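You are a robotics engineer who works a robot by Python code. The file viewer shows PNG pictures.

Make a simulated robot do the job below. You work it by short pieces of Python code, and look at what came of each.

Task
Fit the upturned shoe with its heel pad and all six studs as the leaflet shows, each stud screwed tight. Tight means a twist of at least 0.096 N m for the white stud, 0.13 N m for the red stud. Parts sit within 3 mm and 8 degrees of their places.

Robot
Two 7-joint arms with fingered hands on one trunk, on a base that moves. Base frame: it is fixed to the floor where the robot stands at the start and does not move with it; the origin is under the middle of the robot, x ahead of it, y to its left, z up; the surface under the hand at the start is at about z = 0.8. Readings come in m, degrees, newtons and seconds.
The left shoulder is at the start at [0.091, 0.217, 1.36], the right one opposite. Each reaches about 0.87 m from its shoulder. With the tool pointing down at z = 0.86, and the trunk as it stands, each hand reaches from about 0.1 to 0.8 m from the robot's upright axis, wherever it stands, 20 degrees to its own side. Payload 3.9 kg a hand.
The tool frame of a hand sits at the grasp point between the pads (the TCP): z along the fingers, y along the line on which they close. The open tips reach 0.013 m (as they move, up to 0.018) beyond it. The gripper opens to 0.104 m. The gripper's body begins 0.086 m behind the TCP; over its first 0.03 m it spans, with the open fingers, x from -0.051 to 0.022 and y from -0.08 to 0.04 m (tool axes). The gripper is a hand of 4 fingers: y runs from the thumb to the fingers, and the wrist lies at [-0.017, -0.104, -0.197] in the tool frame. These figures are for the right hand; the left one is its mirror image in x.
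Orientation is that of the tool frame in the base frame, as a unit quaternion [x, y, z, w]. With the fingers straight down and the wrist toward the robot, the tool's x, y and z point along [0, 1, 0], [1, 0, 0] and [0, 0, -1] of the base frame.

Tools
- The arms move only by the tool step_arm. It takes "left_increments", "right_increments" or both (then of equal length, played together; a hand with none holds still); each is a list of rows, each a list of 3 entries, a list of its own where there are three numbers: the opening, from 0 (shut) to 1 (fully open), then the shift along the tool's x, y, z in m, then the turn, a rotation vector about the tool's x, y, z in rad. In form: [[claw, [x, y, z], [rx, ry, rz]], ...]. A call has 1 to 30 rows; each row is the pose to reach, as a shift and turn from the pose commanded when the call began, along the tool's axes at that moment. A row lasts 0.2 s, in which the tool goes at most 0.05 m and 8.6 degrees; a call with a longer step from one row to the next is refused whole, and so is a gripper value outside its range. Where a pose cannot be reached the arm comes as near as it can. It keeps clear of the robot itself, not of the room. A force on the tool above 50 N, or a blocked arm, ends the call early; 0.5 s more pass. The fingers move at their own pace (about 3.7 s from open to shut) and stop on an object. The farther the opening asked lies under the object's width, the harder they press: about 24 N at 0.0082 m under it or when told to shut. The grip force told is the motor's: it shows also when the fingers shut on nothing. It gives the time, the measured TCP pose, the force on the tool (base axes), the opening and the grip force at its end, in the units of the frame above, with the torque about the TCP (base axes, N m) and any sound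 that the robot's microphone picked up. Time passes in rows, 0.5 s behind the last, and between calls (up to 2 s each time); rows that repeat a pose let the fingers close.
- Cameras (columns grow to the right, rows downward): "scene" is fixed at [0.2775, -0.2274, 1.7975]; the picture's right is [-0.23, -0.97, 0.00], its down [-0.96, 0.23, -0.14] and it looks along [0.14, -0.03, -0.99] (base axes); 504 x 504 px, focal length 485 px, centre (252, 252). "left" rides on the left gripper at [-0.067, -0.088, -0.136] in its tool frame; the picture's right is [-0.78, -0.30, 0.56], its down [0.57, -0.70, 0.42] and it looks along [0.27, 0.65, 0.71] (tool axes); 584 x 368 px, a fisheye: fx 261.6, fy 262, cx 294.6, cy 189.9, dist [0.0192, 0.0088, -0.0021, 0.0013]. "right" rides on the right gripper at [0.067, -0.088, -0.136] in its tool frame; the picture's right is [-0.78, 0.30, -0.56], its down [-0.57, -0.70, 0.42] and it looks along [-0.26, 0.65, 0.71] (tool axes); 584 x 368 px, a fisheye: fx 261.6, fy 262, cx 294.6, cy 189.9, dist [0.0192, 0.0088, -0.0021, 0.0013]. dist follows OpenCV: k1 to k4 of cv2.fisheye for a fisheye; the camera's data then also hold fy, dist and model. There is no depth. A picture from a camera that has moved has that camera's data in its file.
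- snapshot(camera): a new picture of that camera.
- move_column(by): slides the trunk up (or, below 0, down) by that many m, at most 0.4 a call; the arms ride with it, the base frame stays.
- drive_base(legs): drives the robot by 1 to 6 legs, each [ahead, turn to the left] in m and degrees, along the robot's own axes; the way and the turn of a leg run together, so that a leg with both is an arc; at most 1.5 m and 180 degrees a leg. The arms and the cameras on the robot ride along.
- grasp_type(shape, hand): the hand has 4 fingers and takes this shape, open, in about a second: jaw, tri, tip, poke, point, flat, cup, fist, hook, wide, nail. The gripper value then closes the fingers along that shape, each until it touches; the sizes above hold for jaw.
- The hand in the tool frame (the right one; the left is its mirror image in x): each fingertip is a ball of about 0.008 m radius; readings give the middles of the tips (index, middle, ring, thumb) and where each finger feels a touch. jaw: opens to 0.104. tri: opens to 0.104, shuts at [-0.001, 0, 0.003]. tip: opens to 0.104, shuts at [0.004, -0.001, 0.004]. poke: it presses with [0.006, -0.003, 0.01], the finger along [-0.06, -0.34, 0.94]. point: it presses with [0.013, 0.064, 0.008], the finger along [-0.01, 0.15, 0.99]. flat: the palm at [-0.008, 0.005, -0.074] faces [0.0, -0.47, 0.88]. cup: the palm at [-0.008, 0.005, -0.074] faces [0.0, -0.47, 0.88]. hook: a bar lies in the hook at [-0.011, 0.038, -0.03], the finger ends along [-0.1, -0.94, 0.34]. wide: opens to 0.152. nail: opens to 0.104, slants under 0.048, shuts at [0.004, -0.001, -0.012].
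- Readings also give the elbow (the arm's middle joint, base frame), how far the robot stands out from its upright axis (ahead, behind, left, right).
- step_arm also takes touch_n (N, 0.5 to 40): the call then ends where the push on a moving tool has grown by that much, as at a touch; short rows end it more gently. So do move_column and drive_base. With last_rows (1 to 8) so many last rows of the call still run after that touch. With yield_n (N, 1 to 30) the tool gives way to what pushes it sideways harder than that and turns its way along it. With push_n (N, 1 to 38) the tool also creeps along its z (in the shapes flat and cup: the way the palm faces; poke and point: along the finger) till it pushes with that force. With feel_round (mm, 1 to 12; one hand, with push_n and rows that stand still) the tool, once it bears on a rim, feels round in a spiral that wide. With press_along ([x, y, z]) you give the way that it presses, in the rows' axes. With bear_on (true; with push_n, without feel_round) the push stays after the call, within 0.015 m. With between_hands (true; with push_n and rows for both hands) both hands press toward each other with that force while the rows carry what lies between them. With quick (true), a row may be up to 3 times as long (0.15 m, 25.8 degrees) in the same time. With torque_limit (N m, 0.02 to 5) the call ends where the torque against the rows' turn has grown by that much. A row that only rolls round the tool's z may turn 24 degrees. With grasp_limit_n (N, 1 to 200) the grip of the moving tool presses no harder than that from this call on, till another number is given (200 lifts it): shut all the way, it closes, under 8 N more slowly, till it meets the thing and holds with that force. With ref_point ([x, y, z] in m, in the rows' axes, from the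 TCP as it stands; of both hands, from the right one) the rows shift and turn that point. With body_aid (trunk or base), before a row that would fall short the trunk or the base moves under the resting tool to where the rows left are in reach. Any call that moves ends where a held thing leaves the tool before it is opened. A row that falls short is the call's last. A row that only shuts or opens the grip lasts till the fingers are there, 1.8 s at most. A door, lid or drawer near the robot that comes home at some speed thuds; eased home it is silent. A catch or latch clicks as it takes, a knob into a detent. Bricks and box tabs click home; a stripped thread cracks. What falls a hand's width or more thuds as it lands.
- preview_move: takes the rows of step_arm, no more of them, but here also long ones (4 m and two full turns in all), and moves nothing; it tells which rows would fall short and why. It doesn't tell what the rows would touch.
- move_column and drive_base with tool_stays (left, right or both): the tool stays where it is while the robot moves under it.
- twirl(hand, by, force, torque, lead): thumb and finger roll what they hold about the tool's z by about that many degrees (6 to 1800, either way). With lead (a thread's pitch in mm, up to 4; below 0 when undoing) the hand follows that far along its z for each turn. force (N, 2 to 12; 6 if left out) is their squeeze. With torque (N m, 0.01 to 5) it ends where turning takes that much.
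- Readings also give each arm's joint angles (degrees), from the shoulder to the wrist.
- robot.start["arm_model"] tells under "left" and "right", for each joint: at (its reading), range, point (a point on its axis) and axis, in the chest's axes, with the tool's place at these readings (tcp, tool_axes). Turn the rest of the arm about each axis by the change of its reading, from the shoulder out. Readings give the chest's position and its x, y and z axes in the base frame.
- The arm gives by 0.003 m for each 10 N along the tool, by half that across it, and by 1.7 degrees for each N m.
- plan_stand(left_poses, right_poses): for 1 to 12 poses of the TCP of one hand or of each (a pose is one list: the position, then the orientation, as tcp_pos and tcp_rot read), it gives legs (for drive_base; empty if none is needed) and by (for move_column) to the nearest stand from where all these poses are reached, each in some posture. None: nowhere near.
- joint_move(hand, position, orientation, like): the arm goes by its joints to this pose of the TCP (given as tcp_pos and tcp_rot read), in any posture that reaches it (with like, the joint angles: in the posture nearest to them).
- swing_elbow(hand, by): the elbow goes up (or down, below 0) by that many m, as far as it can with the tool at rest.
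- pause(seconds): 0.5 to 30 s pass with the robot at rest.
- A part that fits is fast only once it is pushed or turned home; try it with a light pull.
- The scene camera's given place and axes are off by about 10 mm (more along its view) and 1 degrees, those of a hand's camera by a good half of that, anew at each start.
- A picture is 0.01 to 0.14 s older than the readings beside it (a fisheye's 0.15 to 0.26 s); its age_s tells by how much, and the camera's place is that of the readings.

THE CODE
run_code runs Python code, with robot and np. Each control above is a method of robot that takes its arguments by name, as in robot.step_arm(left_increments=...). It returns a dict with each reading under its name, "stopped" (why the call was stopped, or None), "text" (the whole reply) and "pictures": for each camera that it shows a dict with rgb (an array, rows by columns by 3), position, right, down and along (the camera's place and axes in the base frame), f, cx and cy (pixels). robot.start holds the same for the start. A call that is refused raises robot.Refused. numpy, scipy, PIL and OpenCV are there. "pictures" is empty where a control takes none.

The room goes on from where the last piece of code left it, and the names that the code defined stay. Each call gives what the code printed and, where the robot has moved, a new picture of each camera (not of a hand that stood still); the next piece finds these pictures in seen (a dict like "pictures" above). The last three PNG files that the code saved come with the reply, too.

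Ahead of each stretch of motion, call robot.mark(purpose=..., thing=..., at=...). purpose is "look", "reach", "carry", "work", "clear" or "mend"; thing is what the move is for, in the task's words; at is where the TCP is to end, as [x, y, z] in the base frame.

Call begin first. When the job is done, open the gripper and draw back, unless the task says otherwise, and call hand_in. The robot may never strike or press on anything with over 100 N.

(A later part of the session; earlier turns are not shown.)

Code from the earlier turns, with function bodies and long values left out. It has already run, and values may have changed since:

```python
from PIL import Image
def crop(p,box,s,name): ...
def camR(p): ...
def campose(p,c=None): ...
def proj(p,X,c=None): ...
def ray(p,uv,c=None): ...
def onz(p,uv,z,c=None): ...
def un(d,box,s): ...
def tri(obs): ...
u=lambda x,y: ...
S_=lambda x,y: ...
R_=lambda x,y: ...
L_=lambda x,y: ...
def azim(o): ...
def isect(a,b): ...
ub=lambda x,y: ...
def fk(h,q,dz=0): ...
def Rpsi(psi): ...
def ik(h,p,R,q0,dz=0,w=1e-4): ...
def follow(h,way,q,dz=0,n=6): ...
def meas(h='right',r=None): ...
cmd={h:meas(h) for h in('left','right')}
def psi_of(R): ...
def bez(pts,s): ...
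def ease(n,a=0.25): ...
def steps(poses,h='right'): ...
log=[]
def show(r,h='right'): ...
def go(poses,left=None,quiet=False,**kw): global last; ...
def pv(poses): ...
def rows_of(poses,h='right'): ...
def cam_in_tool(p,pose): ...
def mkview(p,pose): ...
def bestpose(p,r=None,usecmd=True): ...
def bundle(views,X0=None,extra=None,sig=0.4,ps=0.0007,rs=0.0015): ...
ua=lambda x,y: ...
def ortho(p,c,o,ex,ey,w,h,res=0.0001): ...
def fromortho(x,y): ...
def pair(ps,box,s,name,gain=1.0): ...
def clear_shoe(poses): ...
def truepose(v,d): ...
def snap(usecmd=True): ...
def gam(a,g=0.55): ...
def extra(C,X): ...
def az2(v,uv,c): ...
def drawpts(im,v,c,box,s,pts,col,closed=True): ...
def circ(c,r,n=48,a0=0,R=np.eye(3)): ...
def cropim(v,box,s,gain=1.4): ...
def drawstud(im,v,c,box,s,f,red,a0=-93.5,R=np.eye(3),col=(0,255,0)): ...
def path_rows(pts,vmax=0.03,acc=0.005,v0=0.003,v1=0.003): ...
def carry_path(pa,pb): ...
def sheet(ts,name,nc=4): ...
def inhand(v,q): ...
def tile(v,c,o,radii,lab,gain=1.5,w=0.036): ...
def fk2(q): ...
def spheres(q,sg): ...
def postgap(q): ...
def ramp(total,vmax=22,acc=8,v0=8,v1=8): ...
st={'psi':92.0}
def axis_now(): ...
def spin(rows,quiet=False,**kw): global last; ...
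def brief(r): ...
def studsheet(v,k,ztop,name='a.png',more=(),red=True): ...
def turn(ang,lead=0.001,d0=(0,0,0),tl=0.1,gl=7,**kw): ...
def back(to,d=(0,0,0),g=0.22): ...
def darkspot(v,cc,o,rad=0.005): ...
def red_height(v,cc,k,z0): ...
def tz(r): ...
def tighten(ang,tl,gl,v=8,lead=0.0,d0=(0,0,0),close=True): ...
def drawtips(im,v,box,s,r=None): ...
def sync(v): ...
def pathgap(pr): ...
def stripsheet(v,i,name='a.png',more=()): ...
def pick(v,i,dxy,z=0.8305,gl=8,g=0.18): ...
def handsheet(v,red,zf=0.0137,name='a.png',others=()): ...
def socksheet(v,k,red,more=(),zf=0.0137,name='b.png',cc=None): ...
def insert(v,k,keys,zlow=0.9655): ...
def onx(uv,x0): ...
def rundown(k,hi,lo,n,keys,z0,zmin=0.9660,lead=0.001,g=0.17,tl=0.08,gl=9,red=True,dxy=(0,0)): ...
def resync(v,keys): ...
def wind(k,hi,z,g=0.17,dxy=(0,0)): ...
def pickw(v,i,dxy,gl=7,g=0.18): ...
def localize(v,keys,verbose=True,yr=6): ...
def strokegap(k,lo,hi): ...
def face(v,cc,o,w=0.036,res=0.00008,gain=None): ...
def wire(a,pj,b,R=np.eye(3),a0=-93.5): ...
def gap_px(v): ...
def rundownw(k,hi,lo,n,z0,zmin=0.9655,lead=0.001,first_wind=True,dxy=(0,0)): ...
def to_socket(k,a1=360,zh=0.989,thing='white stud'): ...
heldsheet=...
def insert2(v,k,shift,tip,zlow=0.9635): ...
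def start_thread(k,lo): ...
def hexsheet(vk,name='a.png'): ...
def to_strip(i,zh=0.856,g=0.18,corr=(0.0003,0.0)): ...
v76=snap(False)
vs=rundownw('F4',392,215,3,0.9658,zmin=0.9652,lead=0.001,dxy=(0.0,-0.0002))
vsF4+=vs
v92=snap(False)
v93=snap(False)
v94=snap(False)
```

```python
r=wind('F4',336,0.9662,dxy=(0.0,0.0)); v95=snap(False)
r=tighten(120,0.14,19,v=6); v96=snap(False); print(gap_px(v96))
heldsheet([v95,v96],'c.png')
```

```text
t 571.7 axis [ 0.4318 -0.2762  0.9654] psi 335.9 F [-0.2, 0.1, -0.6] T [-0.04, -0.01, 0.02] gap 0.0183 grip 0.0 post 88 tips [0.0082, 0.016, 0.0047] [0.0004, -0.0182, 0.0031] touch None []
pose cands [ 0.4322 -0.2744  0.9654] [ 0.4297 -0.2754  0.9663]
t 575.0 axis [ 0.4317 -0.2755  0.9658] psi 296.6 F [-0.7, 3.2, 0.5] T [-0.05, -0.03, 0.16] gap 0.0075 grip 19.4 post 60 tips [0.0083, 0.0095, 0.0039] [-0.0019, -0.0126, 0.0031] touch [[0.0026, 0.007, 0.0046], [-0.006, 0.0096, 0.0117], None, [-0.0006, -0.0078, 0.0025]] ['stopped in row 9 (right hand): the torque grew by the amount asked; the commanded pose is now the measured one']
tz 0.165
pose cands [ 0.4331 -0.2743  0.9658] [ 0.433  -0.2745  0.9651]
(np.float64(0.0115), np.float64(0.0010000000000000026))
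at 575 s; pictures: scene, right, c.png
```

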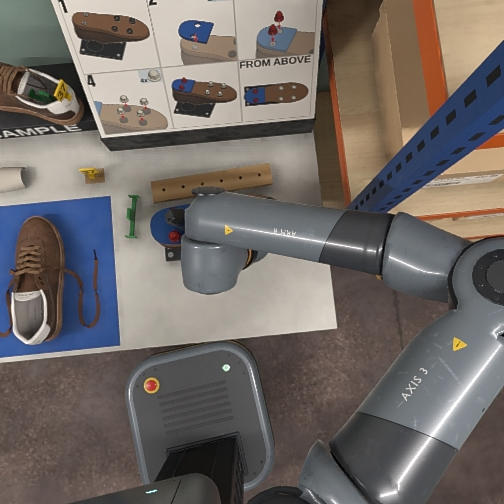

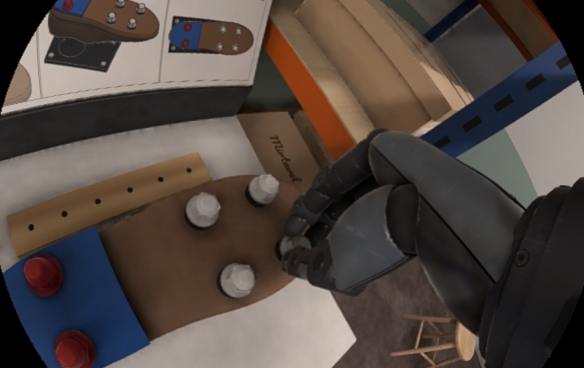

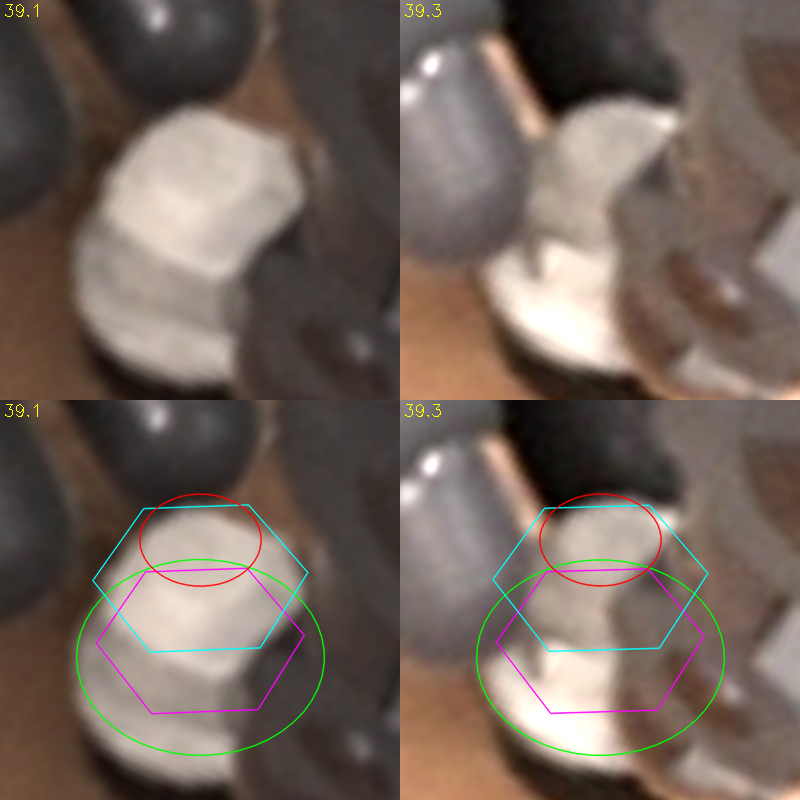

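```python
cc=resync(v96,['S2h','S3h','S4h','S5h','S6h'])
pa=cmd['right'][0]; a0=st['psi']
def mk(pb,a1):
    p1=pa+[0,0,0.028]
    pts,s_=path_rows([pa]+[bez([p1,(pa[0],pa[1],1.05),(pa[0]*0.5+pb[0]*0.5,pa[1]*0.5+pb[1]*0.5,pb[2]-0.01),pb],s) for s in np.linspace(0,1,60)],v0=0.005)
    n=len(pts); w=np.r_[0,0,ease(n-2,0.2)]
    return [(0.28,pa,cmd['right'][1])]+[(0.28 if j<3 else min(1,0.28+0.06*(j-2)),p,Rpsi(a0+(a1-a0)*x)) for j,(p,x) in enumerate(zip(pts,w))]
for pb,a1 in [((0.33,-0.25,1.10),335),((0.32,-0.25,1.08),345),((0.34,-0.22,1.10),345)]:
    pr=mk(np.array(pb),a1); print(pb,a1,len(pr),steps(pr),pathgap(pr),robot.preview_move(right_increments=rows_of(pr))['text'].split('\n')[0])
```

```text
loc shift mm [ 0.0366 -2.057  -0.7301] rot deg [-0.0539 -0.0022  0.042 ] res px 0.29
resync [ 0.4331 -0.2765  0.9656] 296.58663487373553 tilt [ 0.0042 -0.0049]
(0.33, -0.25, 1.1) 335 13 (np.float64(0.02883900614822746), np.float64(4.801670640783098)) 0.05983984604854106 right hand would fall short: row 9, 10, 11, 12, 13 (row 9: joint 4 at its end (1 is at the shoulder); short by 0.015 m and 3.0 degrees; the last pose is in reach with the trunk moved by 0.1 m; with body_aid the robot looks for a place from which the rows are in reach)
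(0.32, -0.25, 1.08) 345 13 (np.float64(0.028130934984845566), np.float64(6.051670640783114)) 0.05983619116607922 right hand would fall short: row 9, 10, 11, 12, 13 (row 9: joint 4 at its end (1 is at the shoulder); short by 0.019 m and 5.0 degrees; the last pose is in reach with the trunk moved by 0.1 m; with body_aid the robot looks for a place from which the rows are in reach)
(0.34, -0.22, 1.1) 345 13 (np.float64(0.029126518177990356), np.float64(6.051670640783114)) 0.0598414623732713 right hand would fall short: row 10, 11, 12, 13 (row 10: joint 3, 4 at its end (1 is at the shoulder); short by 0.019 m and 6.0 degrees; the last pose is in reach with the trunk moved by -0.15 m; with body_aid the robot looks for a place from which the rows are in reach)
at 575 s; pictures: scene
```

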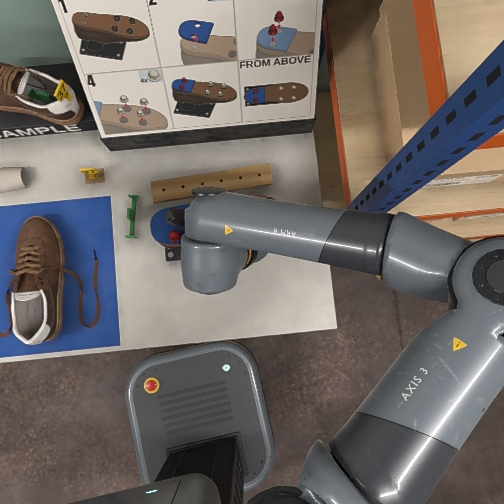

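```python
for pb,a1 in [((0.36,-0.29,1.08),320),((0.37,-0.30,1.10),330),((0.40,-0.30,1.10),350),((0.42,-0.30,1.10),355),((0.34,-0.29,1.07),300),((0.44,-0.31,1.10),355)]:
    pr=mk(np.array(pb),a1); print(pb,a1,len(pr),np.round(steps(pr),3),round(pathgap(pr),3),robot.preview_move(right_increments=rows_of(pr))['text'].split('\n')[0][:150])
```

```text
(0.36, -0.29, 1.08) 320 12 [0.025 3.252] 0.06 every row is in reach
(0.37, -0.3, 1.1) 330 12 [0.027 4.641] 0.06 every row is in reach
(0.4, -0.3, 1.1) 350 12 [0.024 7.419] 0.06 every row is in reach
(0.42, -0.3, 1.1) 355 12 [0.023 8.113] 0.06 every row is in reach
(0.34, -0.29, 1.07) 300 12 [0.027 0.474] 0.06 every row is in reach
(0.44, -0.31, 1.1) 355 12 [0.024 8.113] 0.06 every row is in reach
at 575 s; pictures: scene
```

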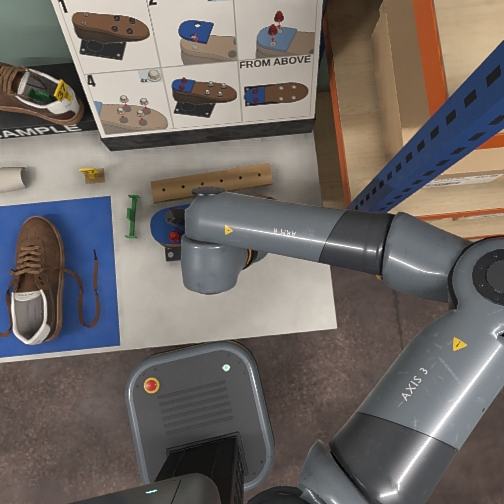

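```python
pb=np.array((0.37,-0.30,1.10)); pr=mk(pb,330)
robot.mark(purpose='clear',thing='white stud',at=[float(x) for x in pb])
r=go(pr,quiet=True); st['psi']=330; brief(r); v97=snap()
s1=robot.snapshot(camera='scene')['pictures']['scene']['rgb']; s0=robot.start['pictures']['scene']['rgb']
Image.fromarray(np.hstack([s0,s1])).resize((1764,882),Image.LANCZOS).save('a.png')
Image.fromarray(s1).crop((135,155,305,275)).resize((1190,840),Image.LANCZOS).save('b.png')
Image.fromarray(v97['rgb']).resize((1460,920),Image.LANCZOS).save('c.png')
print([ (round(r_['t']),l) for r_ in log for l in r_['text'].split('\n') if any(w in l.lower() for w in ('sound','heard','crack','thud','click'))])
```

```text
t 580.1 axis [ 0.3705 -0.3011  1.1018] psi 330.3 F [-0.3, 0.2, 0.0] T [0.0, -0.01, -0.03] gap 0.0798 grip 0.0 post 159 tips [0.01, 0.047, 0.004] [0.0007, -0.0486, 0.0036] touch None []
pose cands [ 0.371  -0.2993  1.1018] [ 0.3693 -0.2973  1.1009] [ 0.37 -0.3   1.1 ]
[]
at 580 s; pictures: scene, right, a.png, b.png, c.png
```

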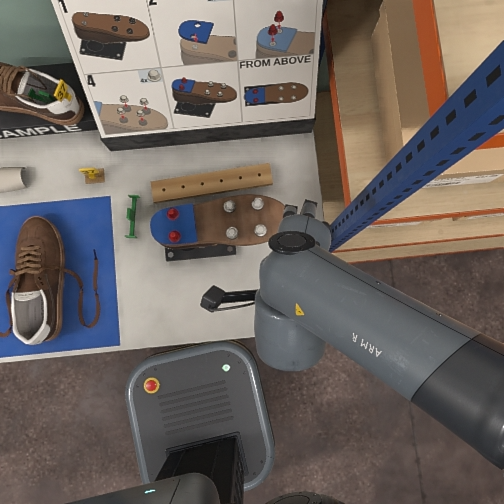

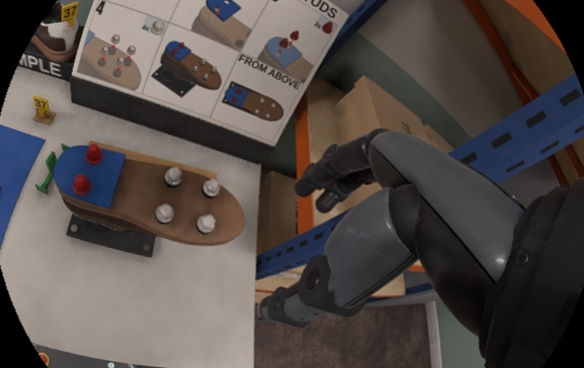

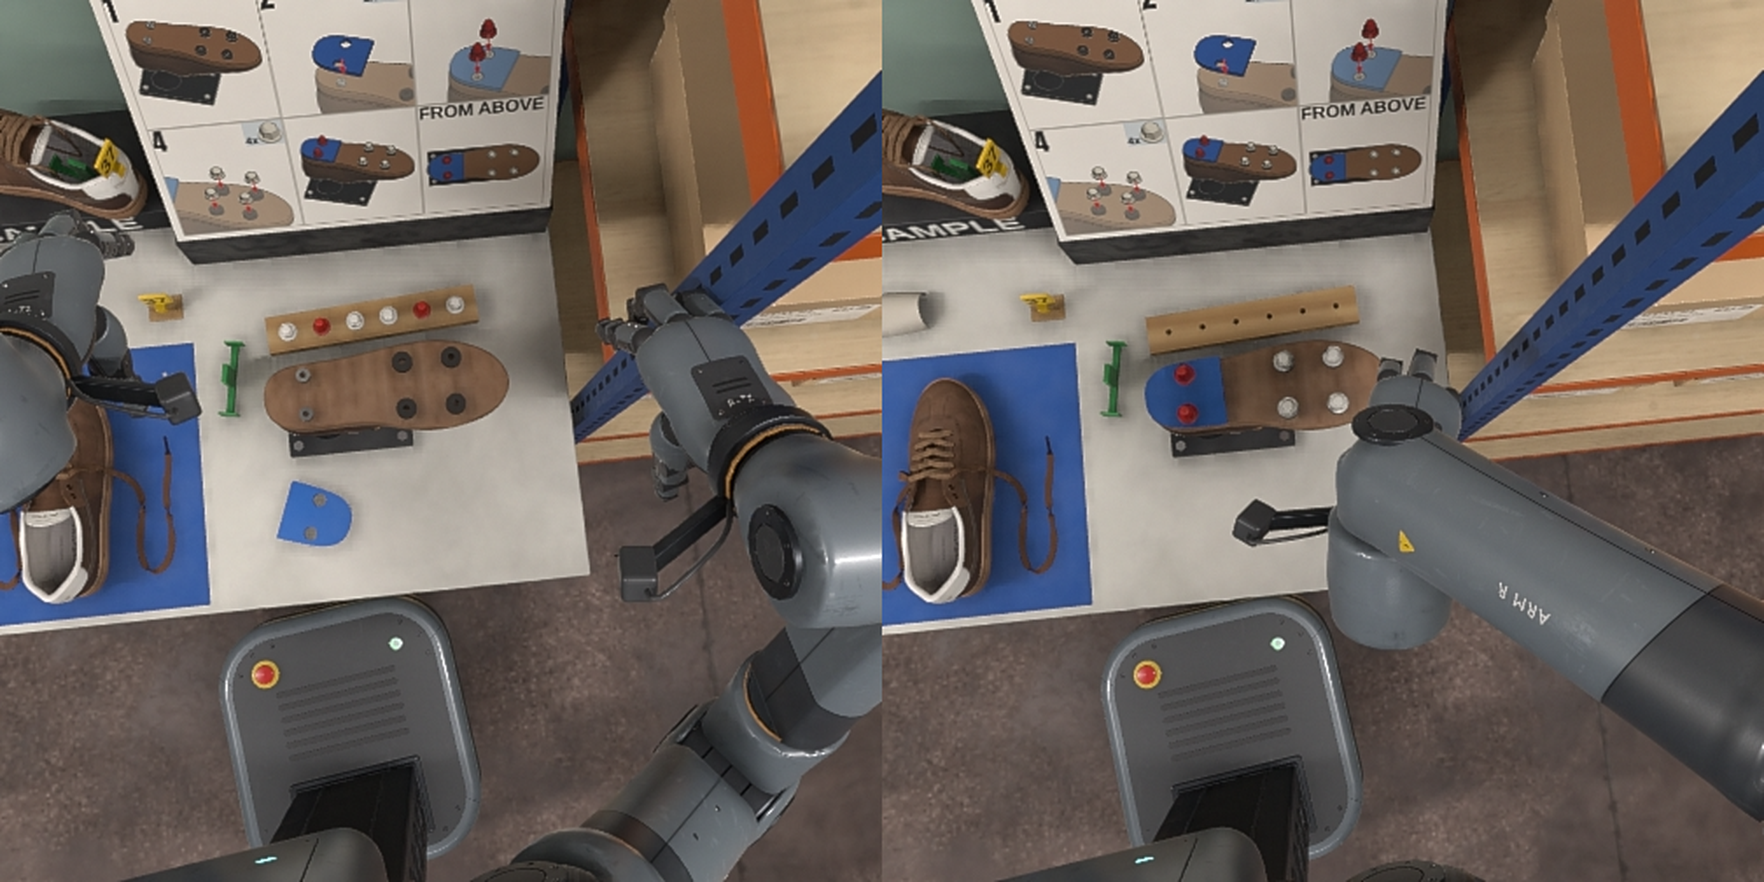

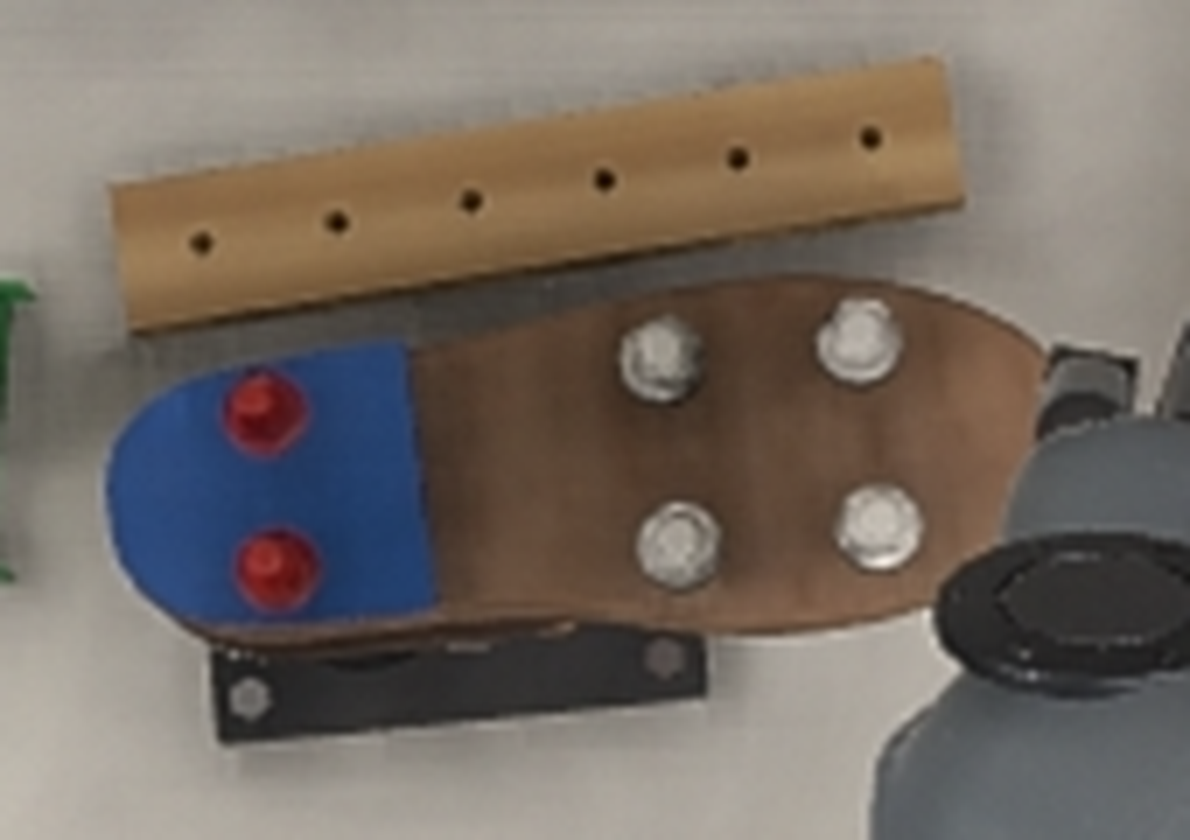

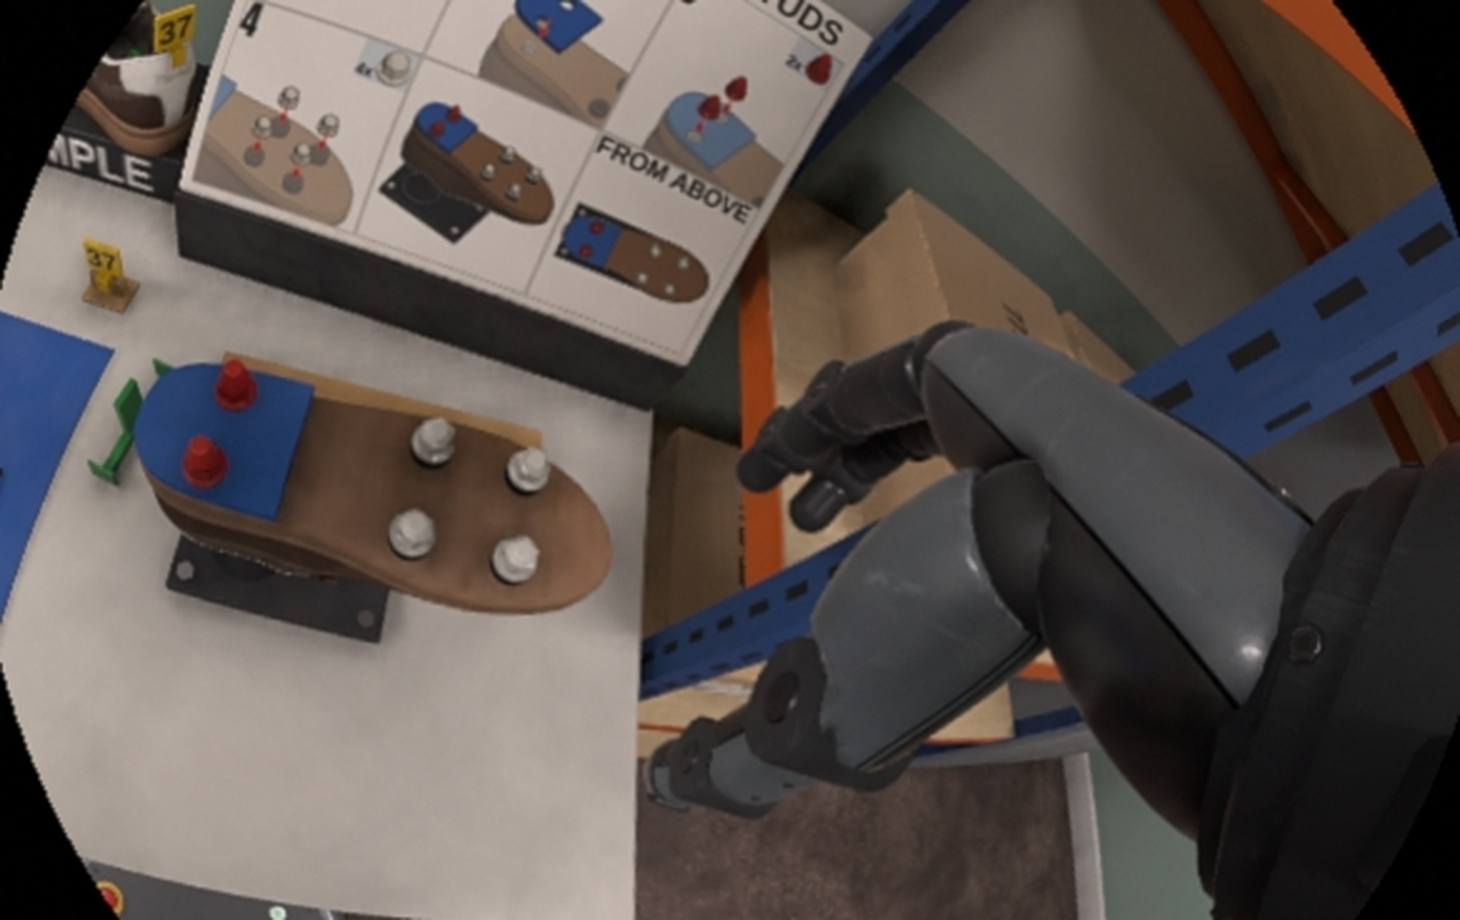

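Request:
hand_in()

```text
Handed in.
```

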